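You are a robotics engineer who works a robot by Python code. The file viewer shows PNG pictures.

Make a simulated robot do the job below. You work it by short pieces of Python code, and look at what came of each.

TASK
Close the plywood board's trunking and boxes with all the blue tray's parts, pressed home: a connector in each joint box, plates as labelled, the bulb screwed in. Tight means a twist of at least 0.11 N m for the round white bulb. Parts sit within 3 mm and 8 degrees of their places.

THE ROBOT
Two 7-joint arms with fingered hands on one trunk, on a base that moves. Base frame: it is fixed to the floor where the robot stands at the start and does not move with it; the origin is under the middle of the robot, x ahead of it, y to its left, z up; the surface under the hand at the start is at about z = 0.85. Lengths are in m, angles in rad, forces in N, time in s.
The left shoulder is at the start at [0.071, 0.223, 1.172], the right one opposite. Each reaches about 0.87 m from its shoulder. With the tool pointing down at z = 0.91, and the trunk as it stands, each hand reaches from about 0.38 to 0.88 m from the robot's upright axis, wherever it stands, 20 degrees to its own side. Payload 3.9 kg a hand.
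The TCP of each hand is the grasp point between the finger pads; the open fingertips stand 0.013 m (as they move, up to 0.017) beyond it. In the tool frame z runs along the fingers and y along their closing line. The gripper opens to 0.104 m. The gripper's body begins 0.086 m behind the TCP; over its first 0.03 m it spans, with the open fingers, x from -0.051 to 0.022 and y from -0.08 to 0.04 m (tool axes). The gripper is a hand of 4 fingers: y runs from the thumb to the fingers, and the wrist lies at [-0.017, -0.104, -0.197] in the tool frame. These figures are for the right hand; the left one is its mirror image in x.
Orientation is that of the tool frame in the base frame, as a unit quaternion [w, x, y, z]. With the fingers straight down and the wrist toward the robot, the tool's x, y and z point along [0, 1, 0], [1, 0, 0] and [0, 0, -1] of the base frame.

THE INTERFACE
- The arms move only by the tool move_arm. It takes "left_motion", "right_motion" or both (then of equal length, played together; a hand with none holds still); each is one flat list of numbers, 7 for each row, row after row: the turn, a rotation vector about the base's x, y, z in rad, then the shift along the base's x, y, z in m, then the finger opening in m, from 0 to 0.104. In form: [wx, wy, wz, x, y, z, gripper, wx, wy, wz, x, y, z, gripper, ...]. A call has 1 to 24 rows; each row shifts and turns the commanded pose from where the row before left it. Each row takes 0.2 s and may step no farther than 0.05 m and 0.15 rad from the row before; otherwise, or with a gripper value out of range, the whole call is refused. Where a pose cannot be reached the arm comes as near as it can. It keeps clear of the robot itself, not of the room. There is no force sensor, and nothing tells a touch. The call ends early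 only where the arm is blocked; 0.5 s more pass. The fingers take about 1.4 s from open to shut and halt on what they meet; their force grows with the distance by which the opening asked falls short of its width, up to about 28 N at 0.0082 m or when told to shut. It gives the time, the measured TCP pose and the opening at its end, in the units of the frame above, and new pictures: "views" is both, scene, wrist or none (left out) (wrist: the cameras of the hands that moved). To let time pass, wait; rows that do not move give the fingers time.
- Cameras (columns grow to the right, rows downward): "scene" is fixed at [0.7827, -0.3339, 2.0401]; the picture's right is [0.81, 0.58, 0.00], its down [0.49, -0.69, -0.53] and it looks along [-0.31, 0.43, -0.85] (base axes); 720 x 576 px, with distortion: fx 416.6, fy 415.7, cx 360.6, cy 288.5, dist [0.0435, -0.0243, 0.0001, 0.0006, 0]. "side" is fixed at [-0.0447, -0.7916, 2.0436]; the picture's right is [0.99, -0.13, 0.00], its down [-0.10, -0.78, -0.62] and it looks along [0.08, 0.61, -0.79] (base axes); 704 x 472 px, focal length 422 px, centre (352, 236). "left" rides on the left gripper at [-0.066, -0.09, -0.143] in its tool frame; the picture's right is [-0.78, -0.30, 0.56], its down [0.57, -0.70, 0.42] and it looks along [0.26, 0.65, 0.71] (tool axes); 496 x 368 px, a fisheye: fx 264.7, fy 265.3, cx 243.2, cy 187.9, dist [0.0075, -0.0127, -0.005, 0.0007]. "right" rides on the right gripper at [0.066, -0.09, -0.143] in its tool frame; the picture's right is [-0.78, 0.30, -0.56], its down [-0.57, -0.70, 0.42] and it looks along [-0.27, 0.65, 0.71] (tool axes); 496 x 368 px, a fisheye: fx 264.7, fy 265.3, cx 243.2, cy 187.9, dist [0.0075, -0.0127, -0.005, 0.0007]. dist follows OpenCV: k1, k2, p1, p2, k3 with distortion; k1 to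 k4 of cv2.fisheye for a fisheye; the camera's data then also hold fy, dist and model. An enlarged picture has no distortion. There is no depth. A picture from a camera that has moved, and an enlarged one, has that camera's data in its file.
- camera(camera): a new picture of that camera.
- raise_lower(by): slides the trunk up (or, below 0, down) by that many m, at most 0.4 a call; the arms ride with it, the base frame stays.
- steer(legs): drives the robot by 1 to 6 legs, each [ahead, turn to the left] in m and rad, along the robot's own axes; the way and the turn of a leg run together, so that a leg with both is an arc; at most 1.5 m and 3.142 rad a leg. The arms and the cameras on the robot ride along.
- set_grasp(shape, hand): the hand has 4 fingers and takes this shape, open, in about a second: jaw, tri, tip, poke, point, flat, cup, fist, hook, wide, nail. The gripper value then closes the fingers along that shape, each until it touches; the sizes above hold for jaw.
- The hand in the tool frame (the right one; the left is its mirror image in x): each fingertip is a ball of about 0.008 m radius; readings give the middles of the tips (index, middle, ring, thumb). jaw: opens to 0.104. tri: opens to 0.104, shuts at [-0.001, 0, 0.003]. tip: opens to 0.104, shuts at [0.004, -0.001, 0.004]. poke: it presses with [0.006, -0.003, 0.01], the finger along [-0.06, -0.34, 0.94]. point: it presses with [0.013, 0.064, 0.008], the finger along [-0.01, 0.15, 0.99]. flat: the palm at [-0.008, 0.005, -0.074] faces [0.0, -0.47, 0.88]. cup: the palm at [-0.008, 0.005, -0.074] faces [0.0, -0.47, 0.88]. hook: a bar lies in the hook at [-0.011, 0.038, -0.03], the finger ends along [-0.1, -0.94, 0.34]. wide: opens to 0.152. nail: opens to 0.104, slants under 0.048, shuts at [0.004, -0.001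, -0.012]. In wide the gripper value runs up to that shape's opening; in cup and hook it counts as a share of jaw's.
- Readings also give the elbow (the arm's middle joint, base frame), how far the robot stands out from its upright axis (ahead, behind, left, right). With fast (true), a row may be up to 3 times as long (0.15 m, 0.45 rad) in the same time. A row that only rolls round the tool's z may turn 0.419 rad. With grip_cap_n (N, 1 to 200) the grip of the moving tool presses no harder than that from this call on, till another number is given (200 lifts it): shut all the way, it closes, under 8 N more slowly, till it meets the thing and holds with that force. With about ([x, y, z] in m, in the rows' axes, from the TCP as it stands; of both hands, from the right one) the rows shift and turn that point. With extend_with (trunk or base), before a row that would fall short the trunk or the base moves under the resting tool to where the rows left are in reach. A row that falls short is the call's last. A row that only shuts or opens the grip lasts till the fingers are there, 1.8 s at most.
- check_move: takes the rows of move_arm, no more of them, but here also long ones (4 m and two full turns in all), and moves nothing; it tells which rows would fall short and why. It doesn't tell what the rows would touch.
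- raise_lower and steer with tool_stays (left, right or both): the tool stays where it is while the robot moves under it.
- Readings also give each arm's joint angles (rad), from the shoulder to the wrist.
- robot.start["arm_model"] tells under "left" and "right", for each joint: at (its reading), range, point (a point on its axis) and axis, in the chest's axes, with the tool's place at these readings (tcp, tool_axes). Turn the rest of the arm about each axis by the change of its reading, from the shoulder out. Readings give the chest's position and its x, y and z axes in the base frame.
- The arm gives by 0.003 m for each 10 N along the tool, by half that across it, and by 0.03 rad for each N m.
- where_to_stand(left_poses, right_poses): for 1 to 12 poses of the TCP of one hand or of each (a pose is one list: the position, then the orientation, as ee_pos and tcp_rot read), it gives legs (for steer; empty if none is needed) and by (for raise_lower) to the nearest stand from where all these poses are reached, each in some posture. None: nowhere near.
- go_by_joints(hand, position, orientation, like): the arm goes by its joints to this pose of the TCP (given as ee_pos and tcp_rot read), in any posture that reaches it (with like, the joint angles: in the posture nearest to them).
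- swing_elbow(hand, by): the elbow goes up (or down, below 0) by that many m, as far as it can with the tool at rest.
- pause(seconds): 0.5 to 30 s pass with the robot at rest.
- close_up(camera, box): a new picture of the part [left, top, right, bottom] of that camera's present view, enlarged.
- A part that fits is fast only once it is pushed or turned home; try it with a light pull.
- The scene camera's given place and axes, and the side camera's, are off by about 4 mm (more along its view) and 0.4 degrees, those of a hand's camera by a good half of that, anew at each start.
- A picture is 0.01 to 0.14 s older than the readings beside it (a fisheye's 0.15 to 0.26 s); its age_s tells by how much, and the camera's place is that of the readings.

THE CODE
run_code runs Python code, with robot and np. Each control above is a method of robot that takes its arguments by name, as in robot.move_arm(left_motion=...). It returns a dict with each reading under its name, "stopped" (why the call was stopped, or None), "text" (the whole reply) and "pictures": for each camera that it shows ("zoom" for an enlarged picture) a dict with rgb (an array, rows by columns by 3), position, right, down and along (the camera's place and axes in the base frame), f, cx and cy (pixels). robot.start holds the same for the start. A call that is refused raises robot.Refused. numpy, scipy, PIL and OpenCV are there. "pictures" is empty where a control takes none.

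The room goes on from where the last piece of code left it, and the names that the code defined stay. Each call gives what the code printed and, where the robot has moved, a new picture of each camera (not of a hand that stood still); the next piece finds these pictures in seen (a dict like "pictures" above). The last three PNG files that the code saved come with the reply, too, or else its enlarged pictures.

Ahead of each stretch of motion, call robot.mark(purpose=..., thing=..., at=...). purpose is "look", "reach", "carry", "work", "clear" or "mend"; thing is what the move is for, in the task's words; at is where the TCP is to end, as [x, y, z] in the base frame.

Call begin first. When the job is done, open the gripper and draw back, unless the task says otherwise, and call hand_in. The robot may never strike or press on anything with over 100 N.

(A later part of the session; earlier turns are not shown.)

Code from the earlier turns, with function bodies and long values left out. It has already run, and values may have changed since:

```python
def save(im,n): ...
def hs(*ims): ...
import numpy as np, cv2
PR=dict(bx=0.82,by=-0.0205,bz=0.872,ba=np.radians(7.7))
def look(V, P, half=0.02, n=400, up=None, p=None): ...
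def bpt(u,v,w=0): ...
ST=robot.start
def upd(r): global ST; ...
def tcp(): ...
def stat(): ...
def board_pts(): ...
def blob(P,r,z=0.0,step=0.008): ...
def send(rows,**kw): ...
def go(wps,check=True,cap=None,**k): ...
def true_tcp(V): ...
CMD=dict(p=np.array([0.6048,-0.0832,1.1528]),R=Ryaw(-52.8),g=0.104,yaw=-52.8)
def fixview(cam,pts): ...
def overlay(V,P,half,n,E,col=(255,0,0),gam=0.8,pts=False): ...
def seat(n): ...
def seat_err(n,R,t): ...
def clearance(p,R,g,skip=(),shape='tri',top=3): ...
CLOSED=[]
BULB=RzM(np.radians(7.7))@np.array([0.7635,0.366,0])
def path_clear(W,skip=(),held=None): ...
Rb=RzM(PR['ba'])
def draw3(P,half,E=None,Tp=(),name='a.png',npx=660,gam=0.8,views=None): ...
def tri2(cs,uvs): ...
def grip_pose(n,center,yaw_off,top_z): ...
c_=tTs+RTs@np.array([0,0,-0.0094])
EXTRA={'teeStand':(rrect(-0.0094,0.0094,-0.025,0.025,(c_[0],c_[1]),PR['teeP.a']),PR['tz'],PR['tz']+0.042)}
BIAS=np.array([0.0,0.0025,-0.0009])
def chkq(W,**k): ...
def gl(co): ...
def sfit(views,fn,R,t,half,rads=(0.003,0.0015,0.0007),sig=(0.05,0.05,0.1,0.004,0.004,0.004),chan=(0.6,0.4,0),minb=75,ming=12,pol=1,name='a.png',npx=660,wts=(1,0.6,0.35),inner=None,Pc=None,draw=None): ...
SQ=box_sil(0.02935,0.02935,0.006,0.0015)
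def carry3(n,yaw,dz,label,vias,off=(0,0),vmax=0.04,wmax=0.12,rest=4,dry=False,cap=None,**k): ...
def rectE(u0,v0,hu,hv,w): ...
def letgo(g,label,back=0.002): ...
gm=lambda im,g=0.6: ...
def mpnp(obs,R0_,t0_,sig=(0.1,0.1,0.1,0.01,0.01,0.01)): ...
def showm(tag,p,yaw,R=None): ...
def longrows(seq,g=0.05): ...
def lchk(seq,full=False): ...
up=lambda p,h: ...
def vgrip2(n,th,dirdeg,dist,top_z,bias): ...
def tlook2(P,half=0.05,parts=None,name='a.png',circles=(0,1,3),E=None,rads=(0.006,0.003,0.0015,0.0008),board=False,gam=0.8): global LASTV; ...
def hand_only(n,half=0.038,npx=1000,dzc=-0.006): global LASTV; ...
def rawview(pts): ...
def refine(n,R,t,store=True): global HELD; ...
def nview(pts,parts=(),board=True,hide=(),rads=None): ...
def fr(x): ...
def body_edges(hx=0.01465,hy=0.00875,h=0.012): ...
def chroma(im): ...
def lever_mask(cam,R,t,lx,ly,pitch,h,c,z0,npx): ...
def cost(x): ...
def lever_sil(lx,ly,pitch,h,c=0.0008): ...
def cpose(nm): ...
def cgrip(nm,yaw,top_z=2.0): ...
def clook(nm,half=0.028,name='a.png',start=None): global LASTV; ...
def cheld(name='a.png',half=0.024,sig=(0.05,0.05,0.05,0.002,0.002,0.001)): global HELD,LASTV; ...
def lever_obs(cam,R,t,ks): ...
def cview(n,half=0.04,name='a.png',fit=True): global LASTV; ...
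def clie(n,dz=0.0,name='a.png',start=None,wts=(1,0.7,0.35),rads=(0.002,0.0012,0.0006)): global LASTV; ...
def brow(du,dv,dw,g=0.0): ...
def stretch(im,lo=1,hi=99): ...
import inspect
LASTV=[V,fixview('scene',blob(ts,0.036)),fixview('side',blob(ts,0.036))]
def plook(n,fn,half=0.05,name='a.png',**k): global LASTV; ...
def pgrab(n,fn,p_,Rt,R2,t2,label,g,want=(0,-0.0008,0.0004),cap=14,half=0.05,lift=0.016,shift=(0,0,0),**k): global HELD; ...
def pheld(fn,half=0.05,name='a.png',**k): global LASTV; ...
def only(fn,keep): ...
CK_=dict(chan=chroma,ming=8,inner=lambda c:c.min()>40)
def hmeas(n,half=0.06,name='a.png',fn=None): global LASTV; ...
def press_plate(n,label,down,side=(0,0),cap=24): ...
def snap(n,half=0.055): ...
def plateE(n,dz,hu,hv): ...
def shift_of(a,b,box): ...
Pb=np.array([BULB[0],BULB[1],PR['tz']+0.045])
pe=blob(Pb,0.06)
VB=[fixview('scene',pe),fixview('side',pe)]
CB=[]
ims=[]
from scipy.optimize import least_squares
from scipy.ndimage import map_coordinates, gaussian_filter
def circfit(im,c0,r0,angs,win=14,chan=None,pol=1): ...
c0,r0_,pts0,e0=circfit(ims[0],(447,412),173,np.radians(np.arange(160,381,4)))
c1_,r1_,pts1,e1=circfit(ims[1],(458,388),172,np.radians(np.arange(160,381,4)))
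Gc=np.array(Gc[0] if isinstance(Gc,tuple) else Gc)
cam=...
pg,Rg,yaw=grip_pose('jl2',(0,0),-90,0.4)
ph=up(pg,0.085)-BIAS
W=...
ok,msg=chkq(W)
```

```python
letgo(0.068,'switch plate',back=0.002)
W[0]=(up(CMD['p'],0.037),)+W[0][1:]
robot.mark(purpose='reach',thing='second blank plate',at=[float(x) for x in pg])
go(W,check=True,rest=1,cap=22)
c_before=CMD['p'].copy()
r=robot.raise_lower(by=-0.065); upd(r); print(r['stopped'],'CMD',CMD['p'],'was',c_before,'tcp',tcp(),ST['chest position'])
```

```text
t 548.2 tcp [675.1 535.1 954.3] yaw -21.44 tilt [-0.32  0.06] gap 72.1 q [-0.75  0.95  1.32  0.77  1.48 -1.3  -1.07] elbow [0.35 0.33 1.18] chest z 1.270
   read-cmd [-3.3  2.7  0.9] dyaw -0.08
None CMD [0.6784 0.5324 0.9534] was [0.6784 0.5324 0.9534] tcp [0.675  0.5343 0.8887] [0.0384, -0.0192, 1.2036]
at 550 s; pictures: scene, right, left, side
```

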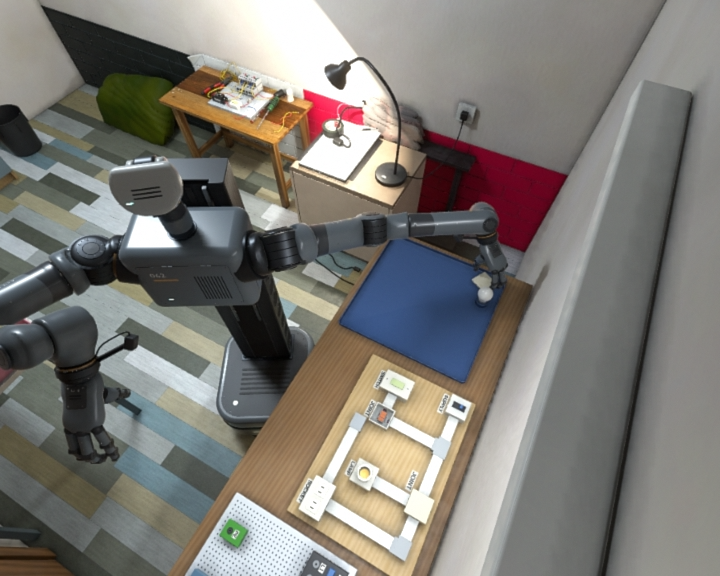

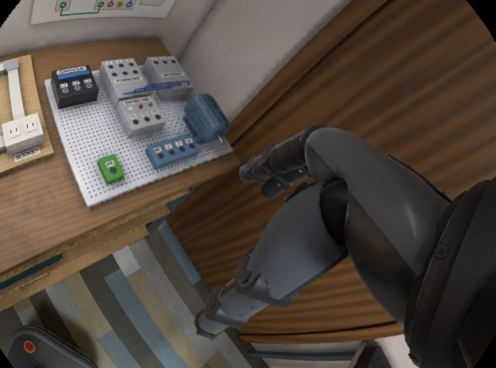

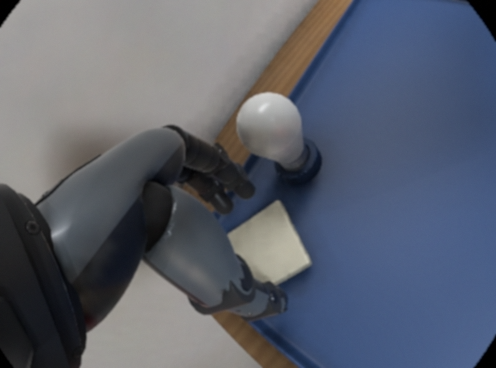

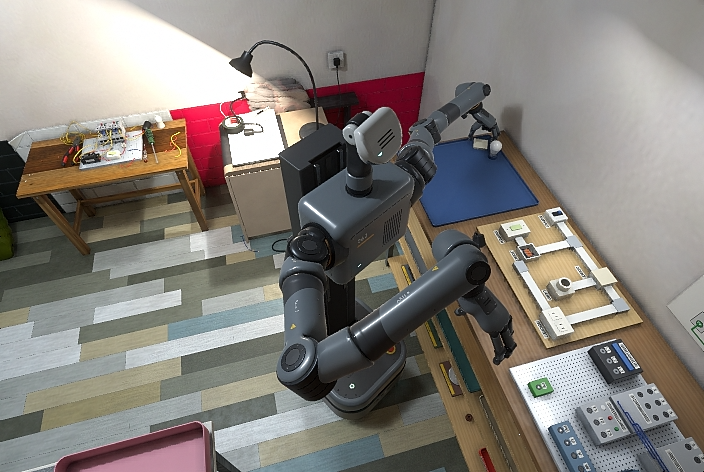

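```python
CMD['p']=CMD['p']-np.array([0,0,0.0658])
p_,Rt,R2,t2=plook('jl2',SQ,half=0.05,**CK_)
VBH=rawview(blob(Pb,0.06)); imb,camb=look(VBH,Pb-np.array([0,0,0.005]),0.055,900,up=(0,0,1)); save(imb,'b.png')
print(chkq([(up(CMD['p'],-0.024),CMD['R'],0.07,0.008,CMD['yaw'])]))
```

```text
sfit [[(1, 43, 0.0), (2, 23, 0.01), (3, 41, 0.0)]] 
   moved deg [ 0.02  0.02 -0.26] mm [ 3.25 -0.97 -0.98] sd [0.11 0.11 0.09] [0.13 0.03 0.22]
  in tool [ 3.31  1.77 21.5 ] yaw 68.38
(True, '')
at 550 s; pictures: scene, side, a.png, b.png
```

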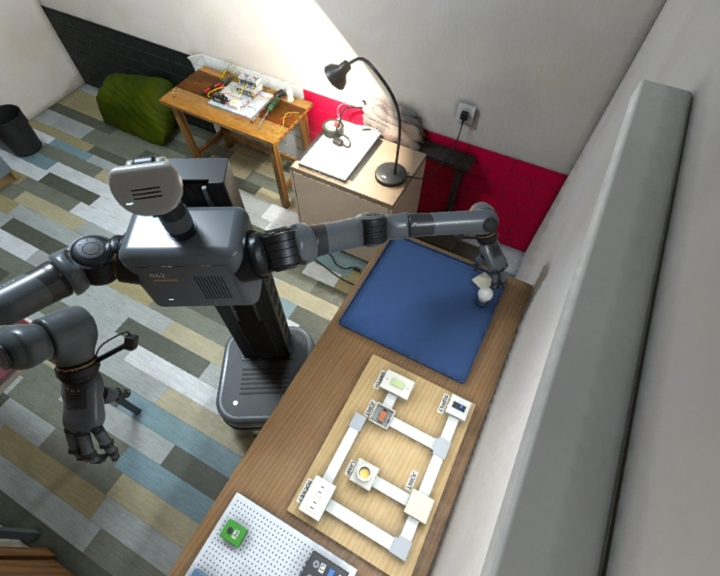

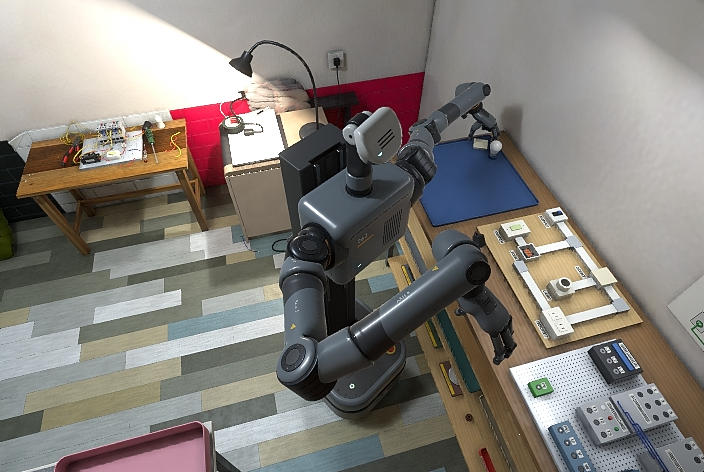

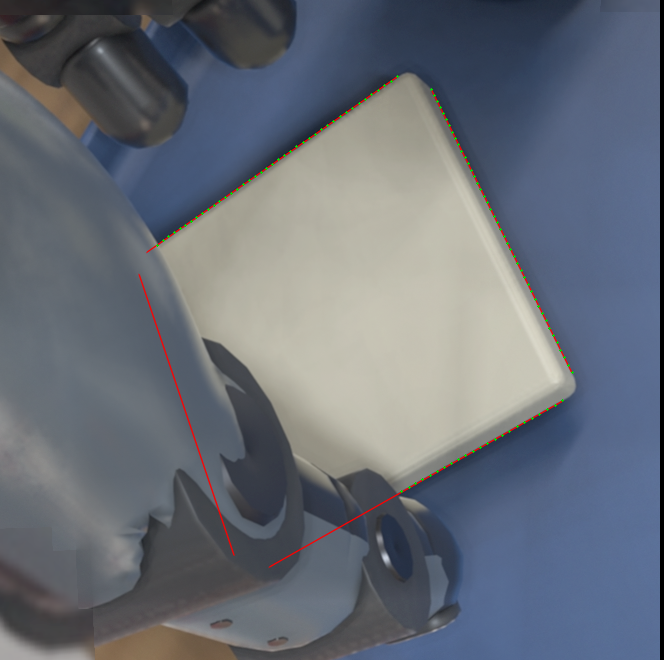

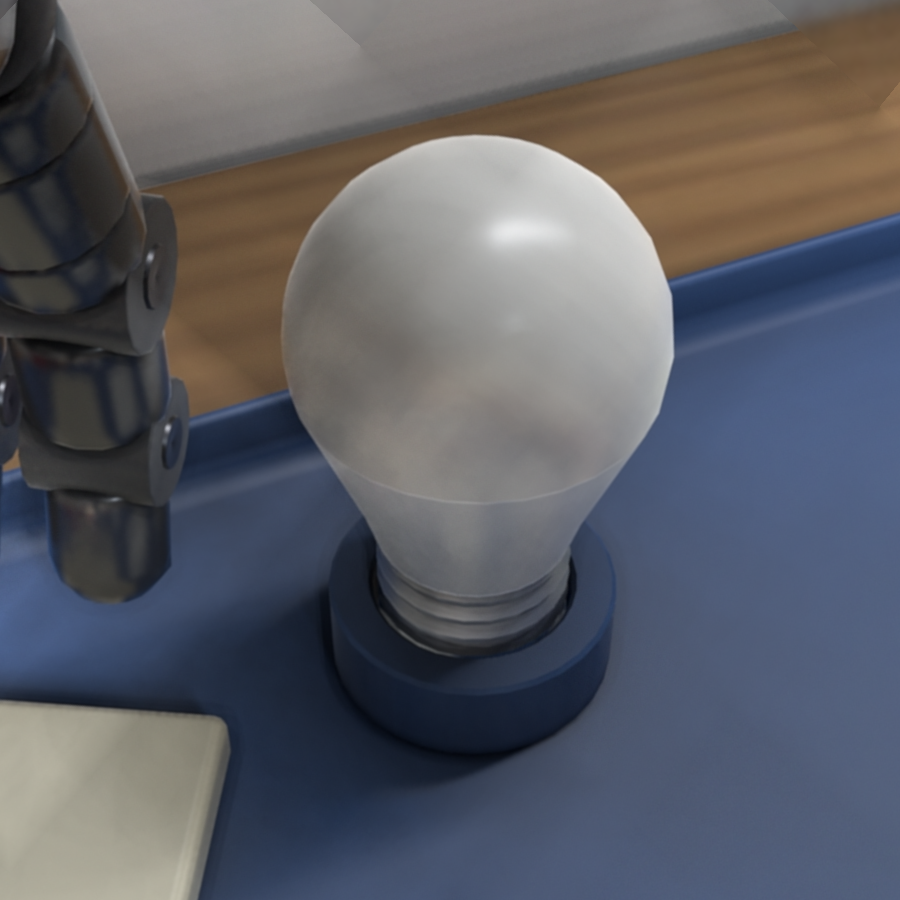

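```python
H2=pgrab('jl2',SQ,p_,Rt,R2,t2,'second blank plate',0.070,want=(0,-0.0012,0.0002),half=0.05,lift=0.02,**CK_)
```

```text
t 550.7 tcp [679.3 535.8 867.8] yaw -21.44 tilt [-0.25 -0.03] gap 72.0 q [-0.69  1.01  1.29  0.62  1.48 -1.27 -1.15] elbow [0.37 0.32 1.12] chest z 1.204
   read-cmd [-3.1  1.4  1.5] dyaw -0.08
t 552.7 tcp [678.9 535.8 867.8] yaw -21.44 tilt [-0.25 -0.03] gap 51.5 q [-0.7   1.01  1.29  0.62  1.48 -1.27 -1.15] elbow [0.37 0.32 1.12] chest z 1.204
tips [[-9.6, 31.9, 3.4], [10.9, 32.4, 3.4], [30.6, -6.4, -61.1], [0.1, -37.3, 3.3]]
t 554.4 tcp [679.2 535.9 885.6] yaw -21.44 tilt [-0.25 -0.03] gap 51.5 q [-0.74  0.98  1.31  0.72  1.48 -1.3  -1.09] elbow [0.36 0.32 1.12] chest z 1.204
   read-cmd [-3.2  1.5 -0.7] dyaw -0.08
tips [[-9.6, 31.9, 3.4], [10.9, 32.4, 3.4], [29.6, -5.0, -63.4], [0.1, -37.3, 3.3]]
 sfit [[(1, 43, 0.0), (2, 18, -0.01), (3, 34, 0.0)]] 
   moved deg [-0.48  0.08  0.58] mm [-0.76  0.4   0.38] sd [0.35 0.38 0.14] [0.32 0.04 0.59]
  in hand [ 0.09 -2.05 -0.18] was [ 0.  -1.2  0.2] deg [-0.1  -0.48 -0.58]
at 554 s; pictures: scene, left, side, a.png
```

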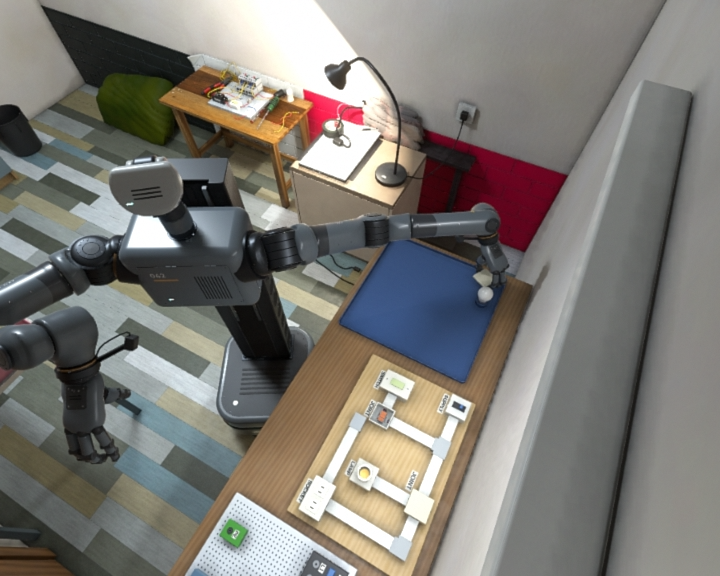

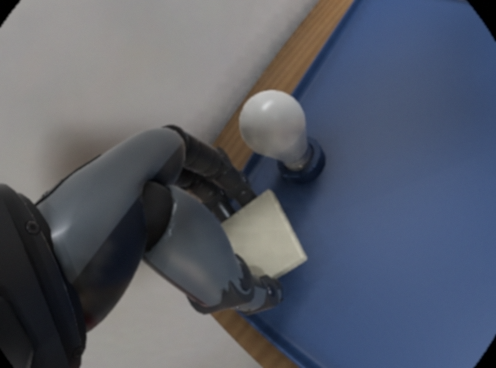

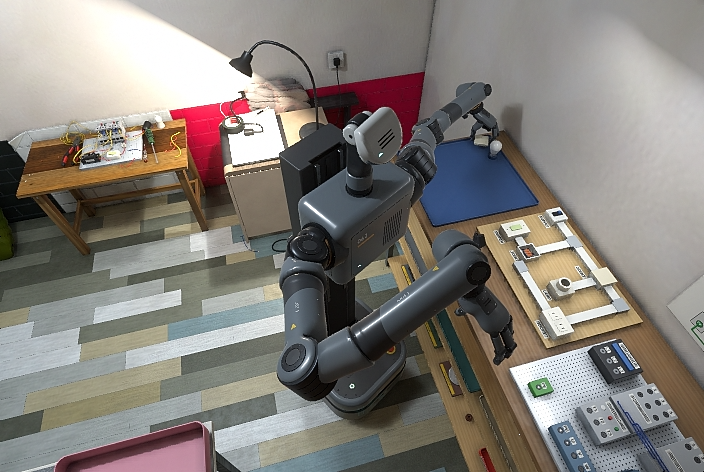

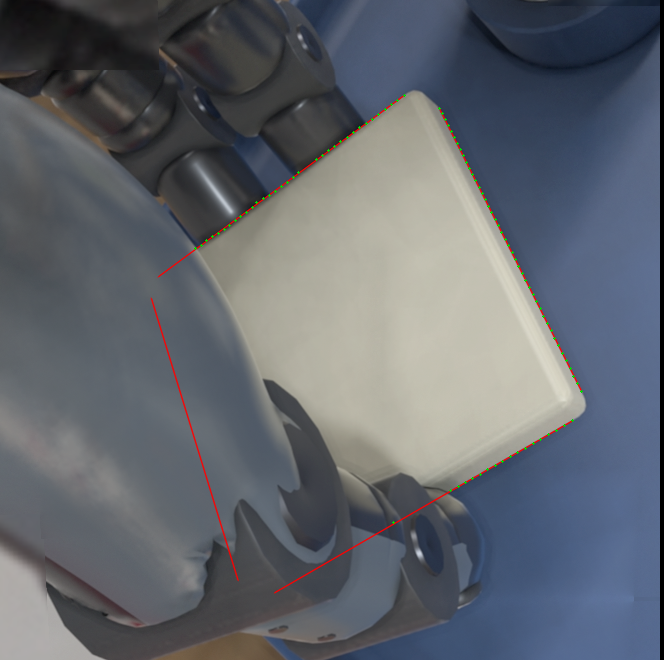

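```python
HELD=H2
ok=carry3('jl2',-82.3,0.0085,'blank plate on the near joint box',[(625,540,-24),(585,440,-35),(620,180,-65)],zt=0.945,drop=0.035,lift=0.02,off=(0.0018,0.0007),dry=True)
```

```text
rows 21 17 17 32 36 44 64 87 115 114 83 67 56 35 34 33 33 31 15 6:J1 2:J1 2:J1
True
at 554 s; pictures: scene, side
```

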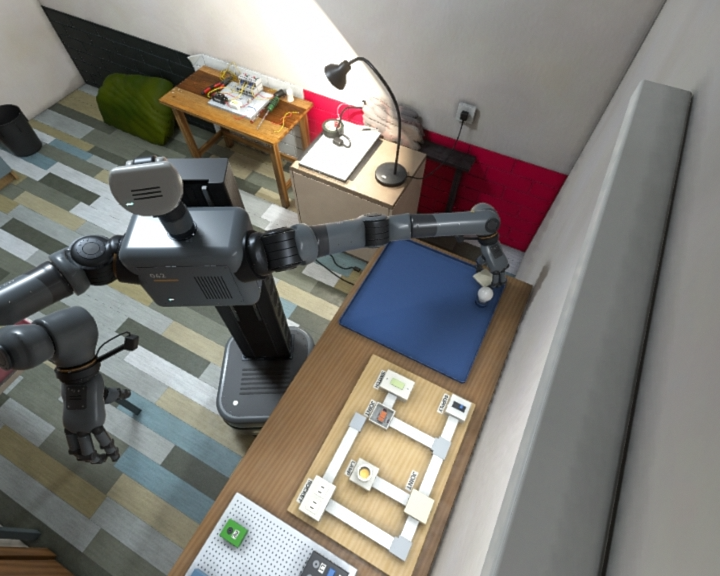

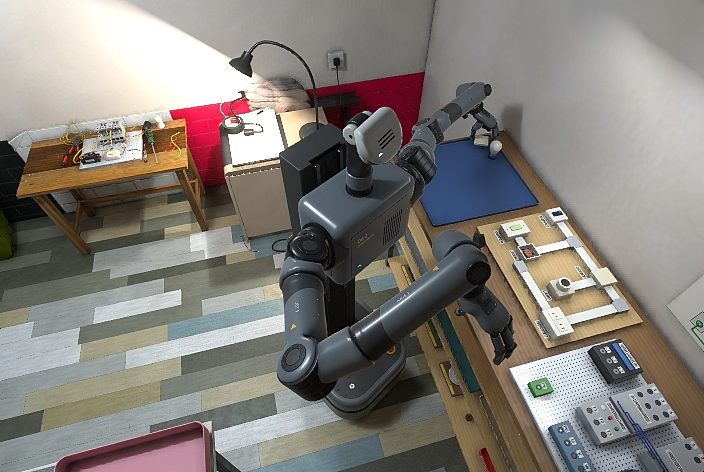

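```python
ok=carry3('jl2',-82.3,0.0090,'blank plate on the near joint box',[(625,540,-24),(585,440,-35),(620,180,-65)],zt=0.945,drop=0.035,lift=0.02,off=(0.0018,0.0007))
if ok: R,t=hmeas('jl2',half=0.05,fn=SQ)
```

```text
rows 21 17 17 32 36 44 64 87 115 114 83 67 56 36 34 33 34 31 15 6:J1 3:J1 3:J1
t 559.8 tcp [652.1 -46.3 906. ] yaw -82.78 tilt [ 0.03 -0.46] gap 51.2 q [-0.41  0.76  0.55  2.12  1.28 -1.39 -0.57] elbow [0.37 0.25 1.02] chest z 1.206
   read-cmd [-2.7  2.3  0.7] dyaw -0.14
tips [[-9.6, 31.9, 3.4], [10.9, 32.4, 3.4], [30.0, -4.2, -64.5], [0.1, -37.3, 3.3]]
L201 39 med 0.078 d [-1.5   2.21 -0.41  2.64 -1.59 -0.2 ]
L201 seen-cmd [-2.96 -0.59 -0.67] rot [2.1 1.7 0.2]
  jl2 off seat (u,v,w) mm [-1.55 -1.96  9.24] rot (u,v,w) deg [0.13 0.08 0.01]
at 560 s; pictures: scene, left, side, a.png
```

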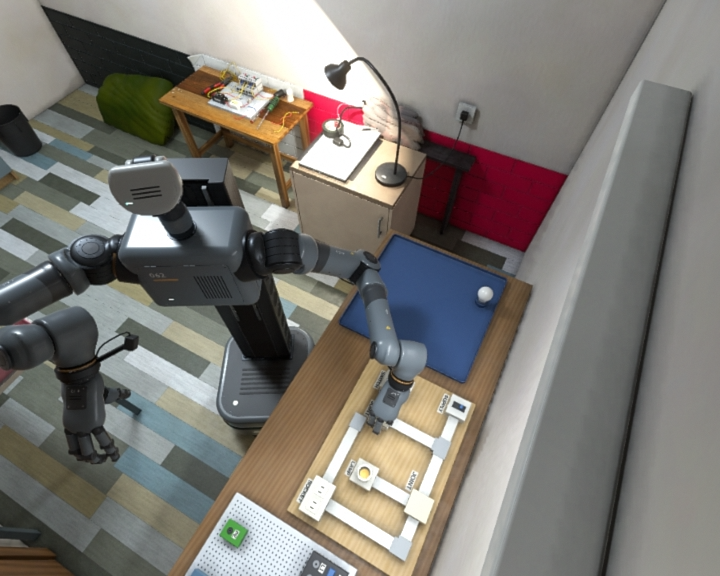

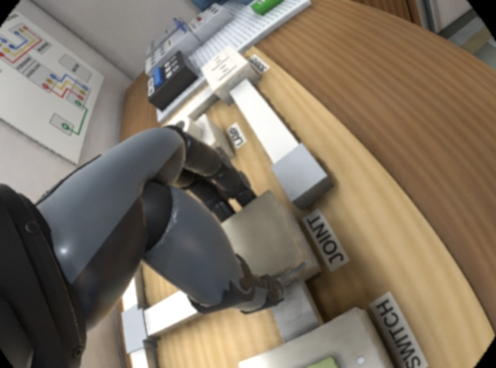

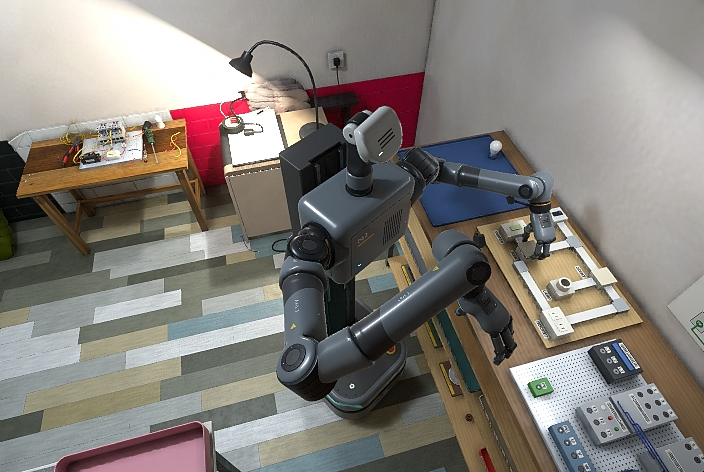

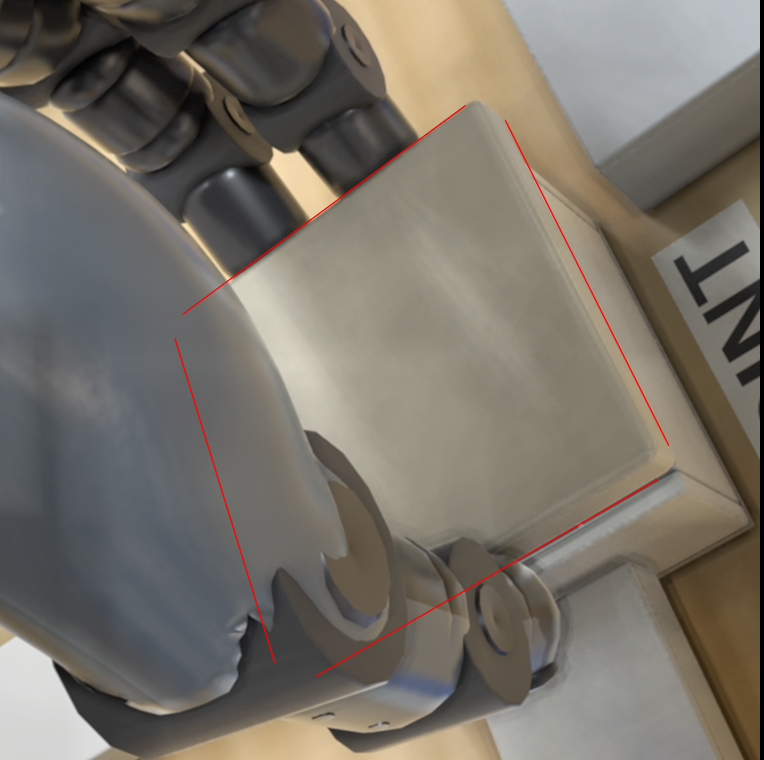

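```python
u0,v0=seat('jl2')[:2]
def boxE(u0,v0,hu,hv): return rectE(u0,v0,hu,hv,PR['hb'])+rectE(u0,v0,hu,hv,0.0)+[(bpt(u0+a*hu,v0+b*hv,0),bpt(u0+a*hu,v0+b*hv,PR['hb'])) for a in (-1,1) for b in (-1,1)]
pe=blob(t,0.05); LASTV=[LASTV[0],fixview('scene',pe),fixview('side',pe)]
E=boxE(u0,v0,0.0279,0.0279)+plateE('swP',0.001,0.0434,0.0294)
draw3(bpt(u0-0.015,v0+0.015,0.022),0.05,E,name='b.png')
R2,t2=sfit(LASTV[1:],SQ,R,t,0.05,rads=(0.003,0.0015,0.001),sig=(0.003,0.003,0.004,0.003,0.003,0.001),name='a.png',wts=(1,0.6),pol=0,inner=lambda c:c.min()>60); seat_err('jl2',R2,t2)
```

```text
sfit [[(0, 2, 0.07), (1, 10, 0.06), (2, 27, 0.05), (3, 5, -0.24)], [(0, 19, 0.01), (1, 42, -0.02), (2, 14, -0.48), (3, 3, 0.49)]] 
   moved deg [-0.05 -0.04  0.1 ] mm [-0.55  0.8   1.27] sd [0.15 0.13 0.14] [0.08 0.09 0.14]
  jl2 off seat (u,v,w) mm [-1.99 -1.09 10.5 ] rot (u,v,w) deg [0.08 0.04 0.11]
at 560 s; pictures: b.png, a.png
```

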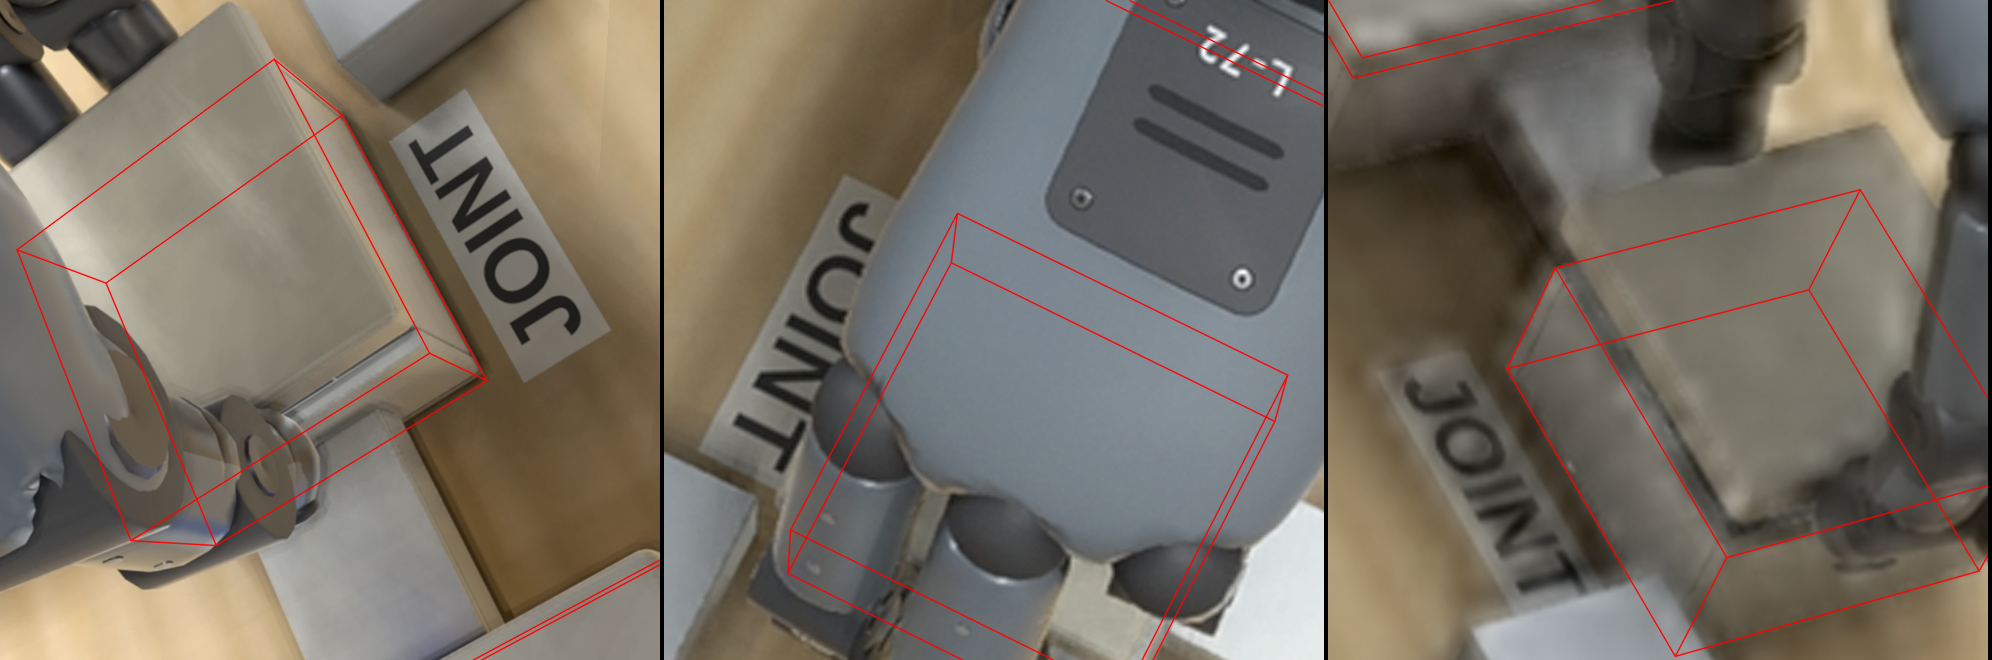

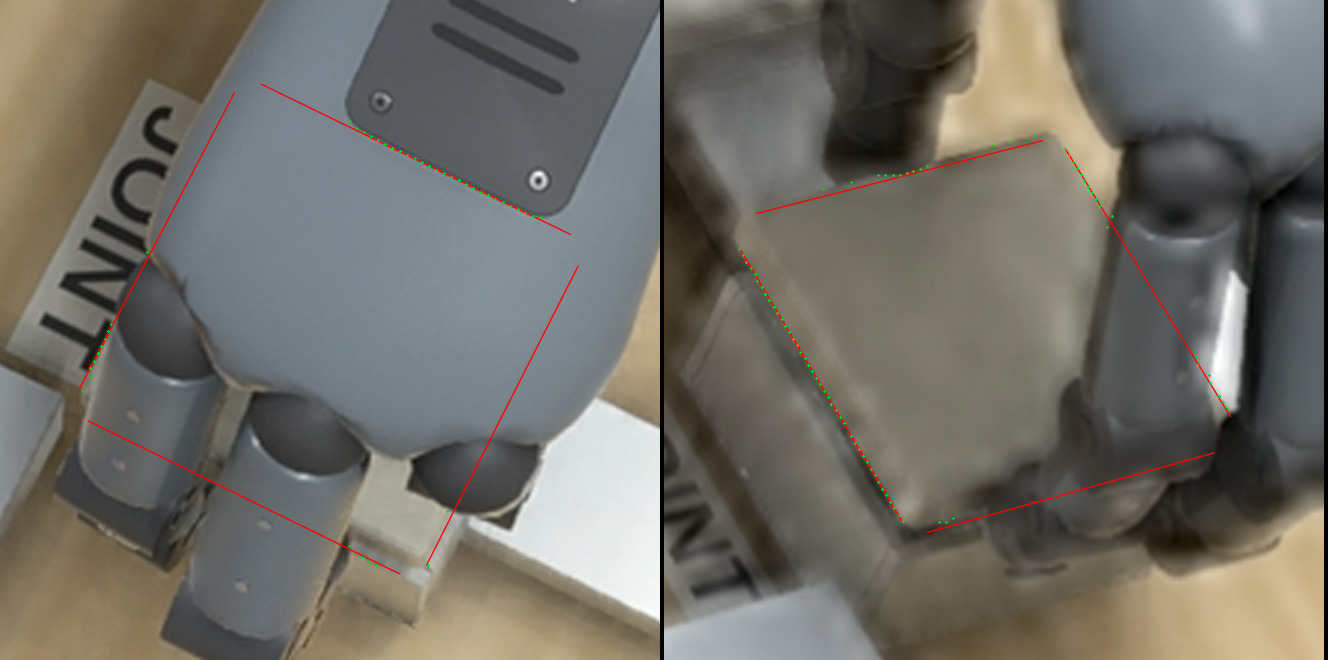

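```python
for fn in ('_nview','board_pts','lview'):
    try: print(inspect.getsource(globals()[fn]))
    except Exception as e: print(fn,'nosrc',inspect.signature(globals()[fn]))
pe=blob(t,0.05)
V=nview(np.concatenate([pe,board_pts()]),hide=('jl2',),rads=(0.005,0.004,0.003,0.002,0.0015,0.0008)); p_,Rt=true_tcp(V); LASTV[0]=V
R,t=Rt@HELD[0],p_+Rt@HELD[1]; seat_err('jl2',R,t)
save(np.ascontiguousarray(overlay(V,bpt(u0-0.03,v0+0.005,0.015),0.085,1100,E+plateE('soP',0.001,0.0294,0.0434),gam=0.8)),'a.png')
```

```text
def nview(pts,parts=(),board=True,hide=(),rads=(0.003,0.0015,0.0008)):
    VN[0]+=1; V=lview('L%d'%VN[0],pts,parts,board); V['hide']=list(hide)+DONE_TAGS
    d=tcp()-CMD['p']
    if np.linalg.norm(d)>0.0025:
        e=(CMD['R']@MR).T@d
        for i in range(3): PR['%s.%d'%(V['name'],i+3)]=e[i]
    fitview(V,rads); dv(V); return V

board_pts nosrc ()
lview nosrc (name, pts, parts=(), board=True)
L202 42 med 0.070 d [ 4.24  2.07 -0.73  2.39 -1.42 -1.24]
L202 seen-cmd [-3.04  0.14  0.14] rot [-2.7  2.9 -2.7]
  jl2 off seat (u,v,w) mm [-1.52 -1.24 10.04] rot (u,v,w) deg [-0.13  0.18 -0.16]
at 560 s; pictures: a.png
```

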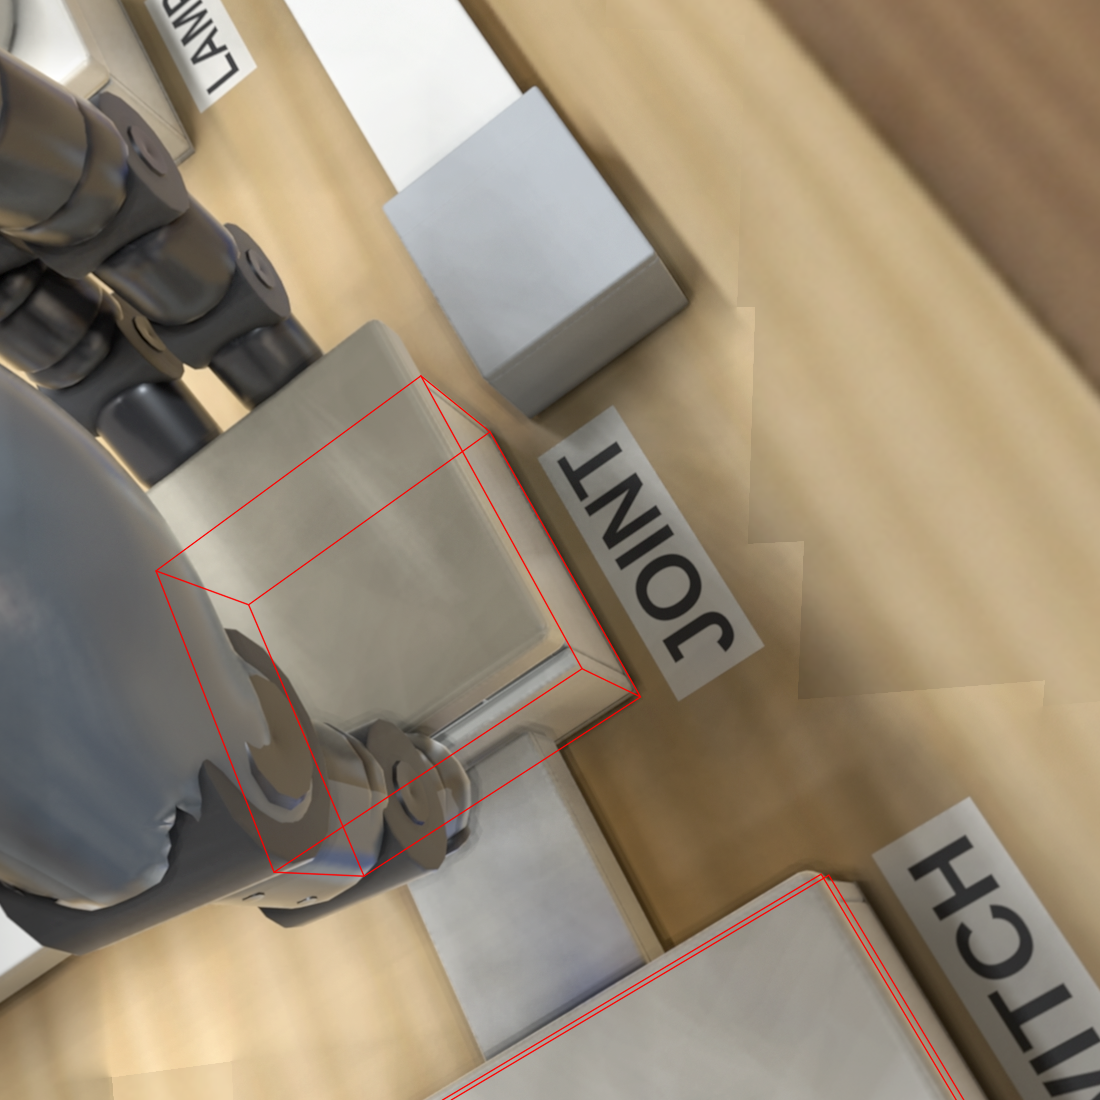

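```python
P1=bpt(u0-0.022,v0+0.026,0.018); P2=bpt(u0-0.032,v0+0.068,0.025); P3=bpt(u0-0.026,v0-0.028,0.02)
CM=[];ims=[]
for P in (P1,P2,P3):
    im,cam=look(V,P,0.02,660); CM.append(cam); ims.append((255*(im/255.)**0.8).astype(np.uint8))
save(hs(*ims),'a.png')
print(EXTRA['cap'])
```

```text
(array([[ 0.6215, -0.0737],
       [ 0.5878, -0.0782],
       [ 0.5935, -0.1198],
       [ 0.6271, -0.1153]]), 0.8637, 0.8826)
at 560 s; pictures: a.png
```

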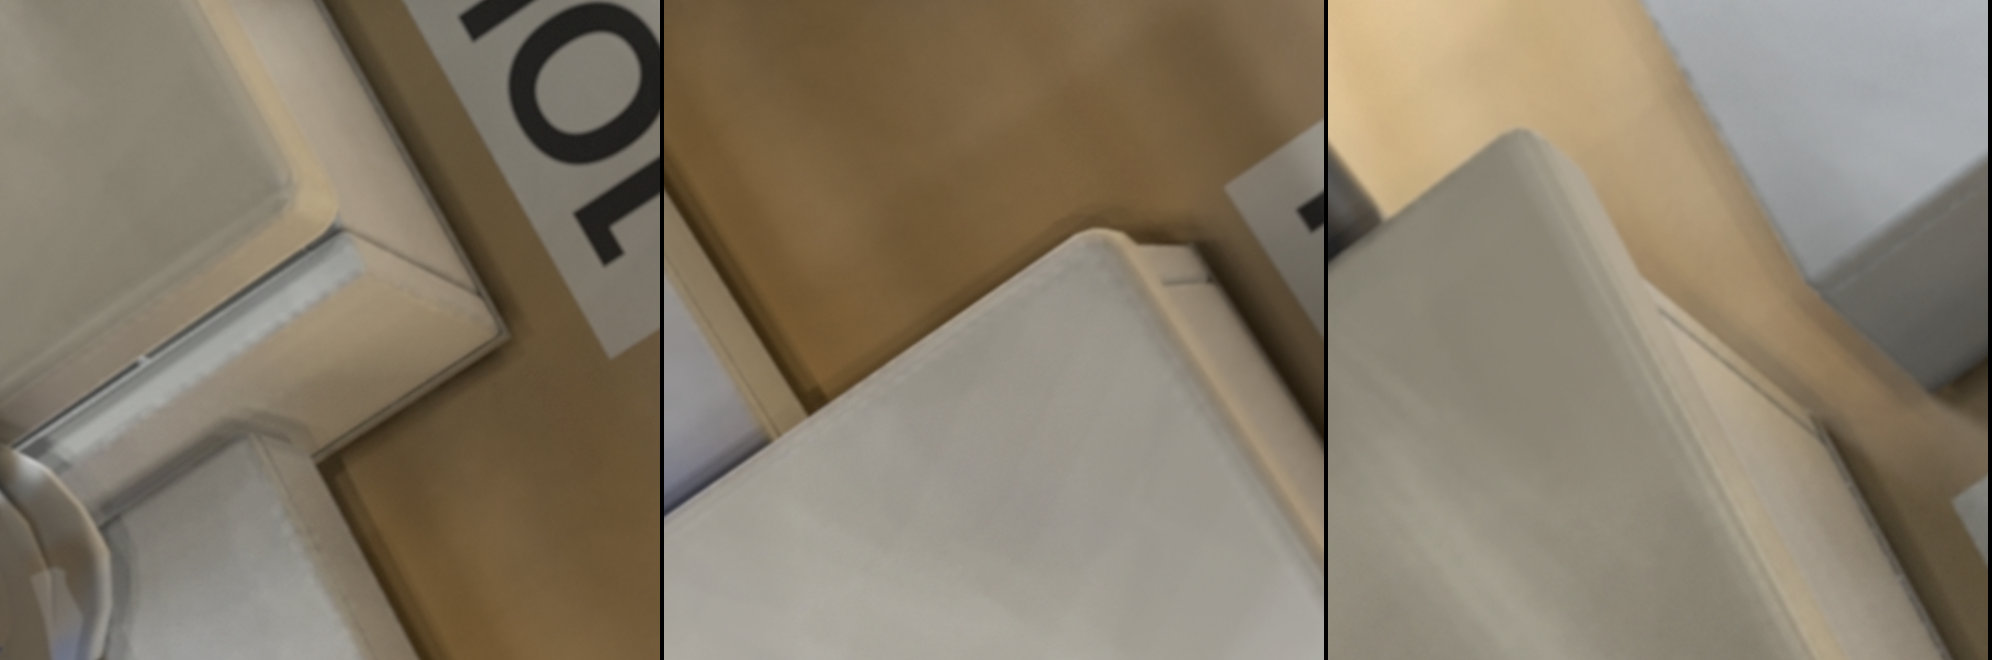

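```python
ul,vl=seat('lampP')[:2]; vs=seat('swP')[1]
P4=bpt(ul-0.0279,vl+0.0279,0.005); im4,cam4=look(V,P4,0.02,660); save((255*(im4/255.)**0.8).astype(np.uint8),'a.png')
obs=[(CM[0],1,[((-27.9,27.9,25.8),(367,270)),((-27.9,27.9,0),(507,335))]),(CM[2],1,[((-27.9,-27.9,0),(490,418))]),(CM[1],1,[((-41.9,vs*1000-27.9,0),(529,244))])]
for sig in ((0.003,0.003,0.003,0.004,0.004,0.004),(0.003,0.003,0.003,0.004,0.004,0.0004)):
    out=mpnp(obs,Rb,bpt(u0,v0,0),sig=sig); Rq,tq=out[0],out[1]
    print('board shift',np.round(Rb.T@(tq-bpt(u0,v0,0))*1000,2),' plate in box frame',np.round(Rq.T@(t-tq)*1000-np.array([0,0,31.84]),2))
```

```text
res mm*w [0.07, -0.13, 0.16, 0.06, -0.12, 0.01, -0.07, 0.04] 
 moved [-0.    0.06 -0.03] [ 0.39 -1.25 -0.72] sd [0.16 0.18 0.11] [0.15 0.2  0.5 ]
board shift [ 0.21 -1.29 -0.72]  plate in box frame [-1.78  0.06 10.76]
 res mm*w [0.04, -0.14, 0.14, 0.07, -0.2, -0.05, -0.01, 0.1] 
 moved [ 0.02  0.03 -0.02] [ 0.32 -1.13 -0.31] sd [0.16 0.16 0.12] [0.14 0.17 0.39]
board shift [ 0.17 -1.16 -0.31]  plate in box frame [-1.71 -0.06 10.36]
at 560 s; pictures: a.png
```

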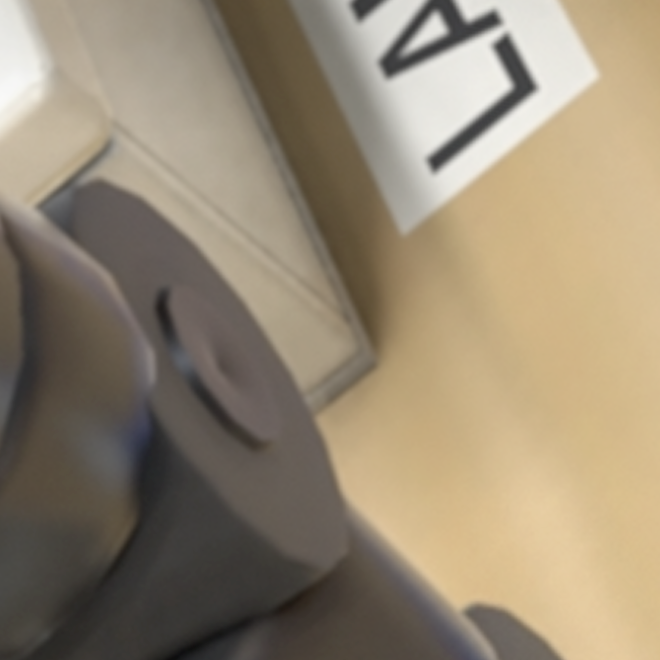

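```python
P4=bpt(ul-0.025,vl+0.028,0.022)
a_=look(V,P4,0.018,660)[0]; a_=(255*(a_/255.)**0.8).astype(np.uint8)
sh=Rb@np.array([0.0002,-0.0012,-0.0005])
b_=np.ascontiguousarray(overlay(V,P4,0.018,660,[(x+sh,y+sh) for x,y in plateE('lampP',0.001,0.0294,0.0294)+boxE(ul,vl,0.0279,0.0279)],gam=0.8))
Vs_=fixview('side',blob(bpt(ul,vl,0.03),0.05)); c_=np.ascontiguousarray(overlay(Vs_,bpt(ul,vl,0.03),0.045,660,plateE('lampP',0.001,0.0294,0.0294),gam=0.9))
save(hs(a_,b_,c_),'a.png')
```

```text
Traceback (most recent call last):
  File "code305", line 5, in <module>
    b_=np.ascontiguousarray(overlay(V,P4,0.018,660,[(x+sh,y+sh) for x,y in plateE('lampP',0.001,0.0294,0.0294)+boxE(ul,vl,0.0279,0.0279)],gam=0.8))
                                                                    ^^^
ValueError: too many values to unpack (expected 2)
at 560 s; pictures: none, as the robot has not moved
```

```python
b_=np.ascontiguousarray(overlay(V,P4,0.018,660,[(e[0]+sh,e[1]+sh) for e in plateE('lampP',0.001,0.0294,0.0294)+boxE(ul,vl,0.0279,0.0279)],gam=0.8))
Vs_=fixview('side',blob(bpt(ul,vl,0.03),0.05)); c_=np.ascontiguousarray(overlay(Vs_,bpt(ul,vl,0.03),0.045,660,plateE('lampP',0.001,0.0294,0.0294),gam=0.9))
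save(hs(a_,b_,c_),'a.png'); print(seat('lampP'))
```

```text
(-0.15106534060162247, -0.1551086520100088, 0.031844136150328044, 0, 90)
at 560 s; pictures: a.png
```

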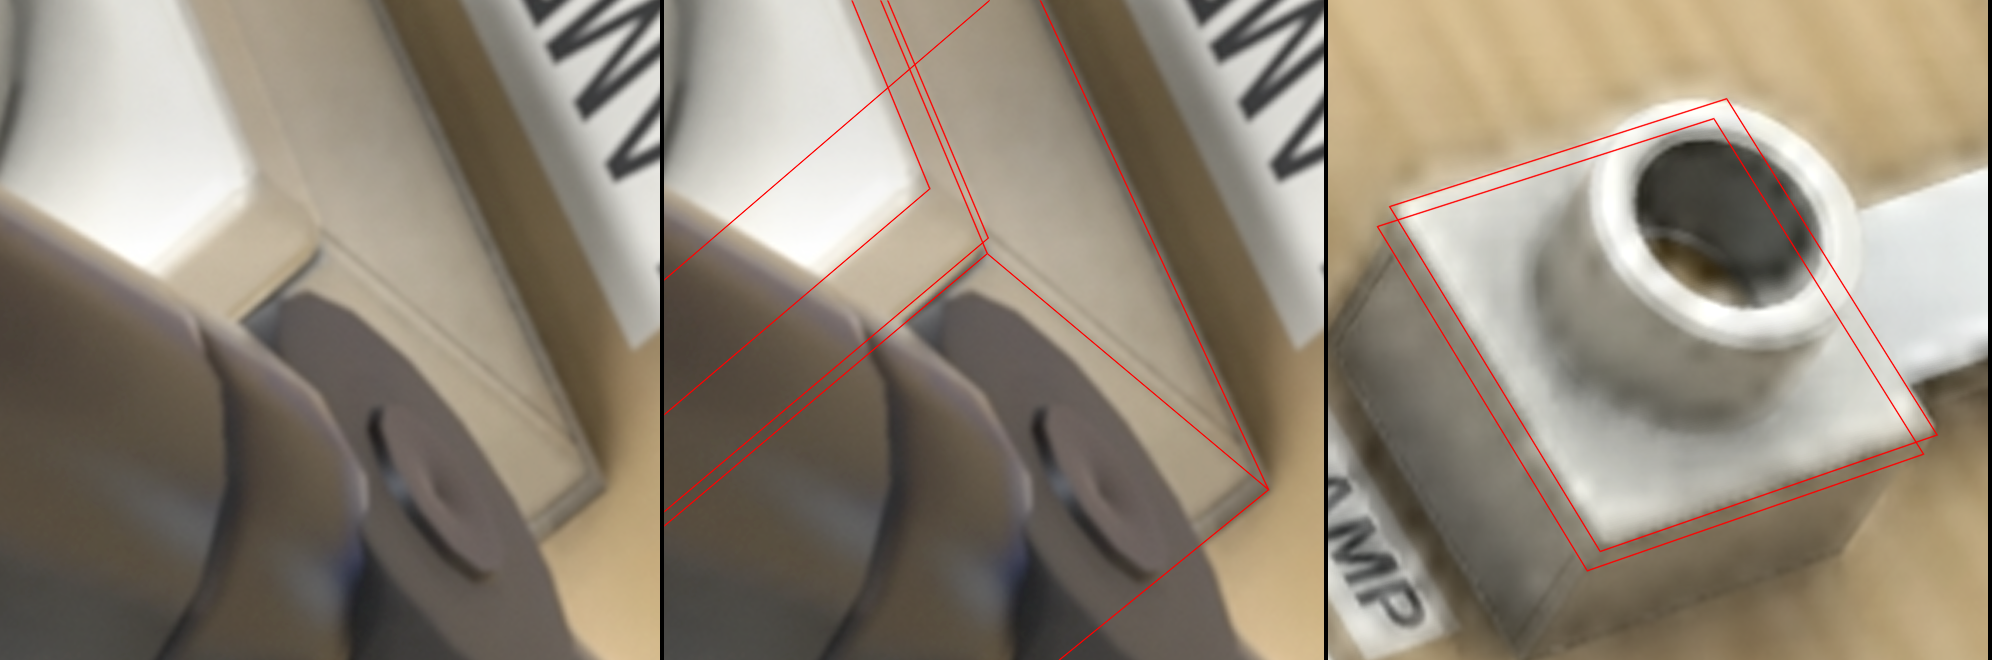

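```python
r0=tcp().copy(); V0=V
def boxfit(V,Rq,tq,name='a.png'):
    """the near joint box's place in a hand view, from its own edges and the switch plate's"""
    pass
robot.mark(purpose='carry',thing='blank plate on the near joint box',at=[float(x) for x in up(CMD['p'],-0.006)])
send([brow(1.5,0,-1.4),brow(0,0,-1.4)]+[brow(0,0,0)]*3); stat(); print('moved (uvw)',np.round(Rb.T@(tcp()-r0)*1000,2))
def corners_now():
    V=rawview(np.concatenate([blob(bpt(u0-0.02,v0+0.02,0.02),0.065),blob(P4,0.025)])); p_,Rt=true_tcp(V)
    CM=[];ims=[]
    for P in (P1,P2,P3):
        im,cam=look(V,P,0.02,660); CM.append(cam); ims.append((255*(im/255.)**0.8).astype(np.uint8))
    save(hs(*ims),'a.png'); return V,CM,p_+Rt@HELD[1]
V,CM,t=corners_now()
```

```text
Traceback (most recent call last):
  File "code307", line 7, in <module>
    send([brow(1.5,0,-1.4),brow(0,0,-1.4)]+[brow(0,0,0)]*3); stat(); print('moved (uvw)',np.round(Rb.T@(tcp()-r0)*1000,2))
                                                             ~~~~^^
TypeError: 'numpy.ndarray' object is not callable
at 561 s; pictures: scene, left, side
```

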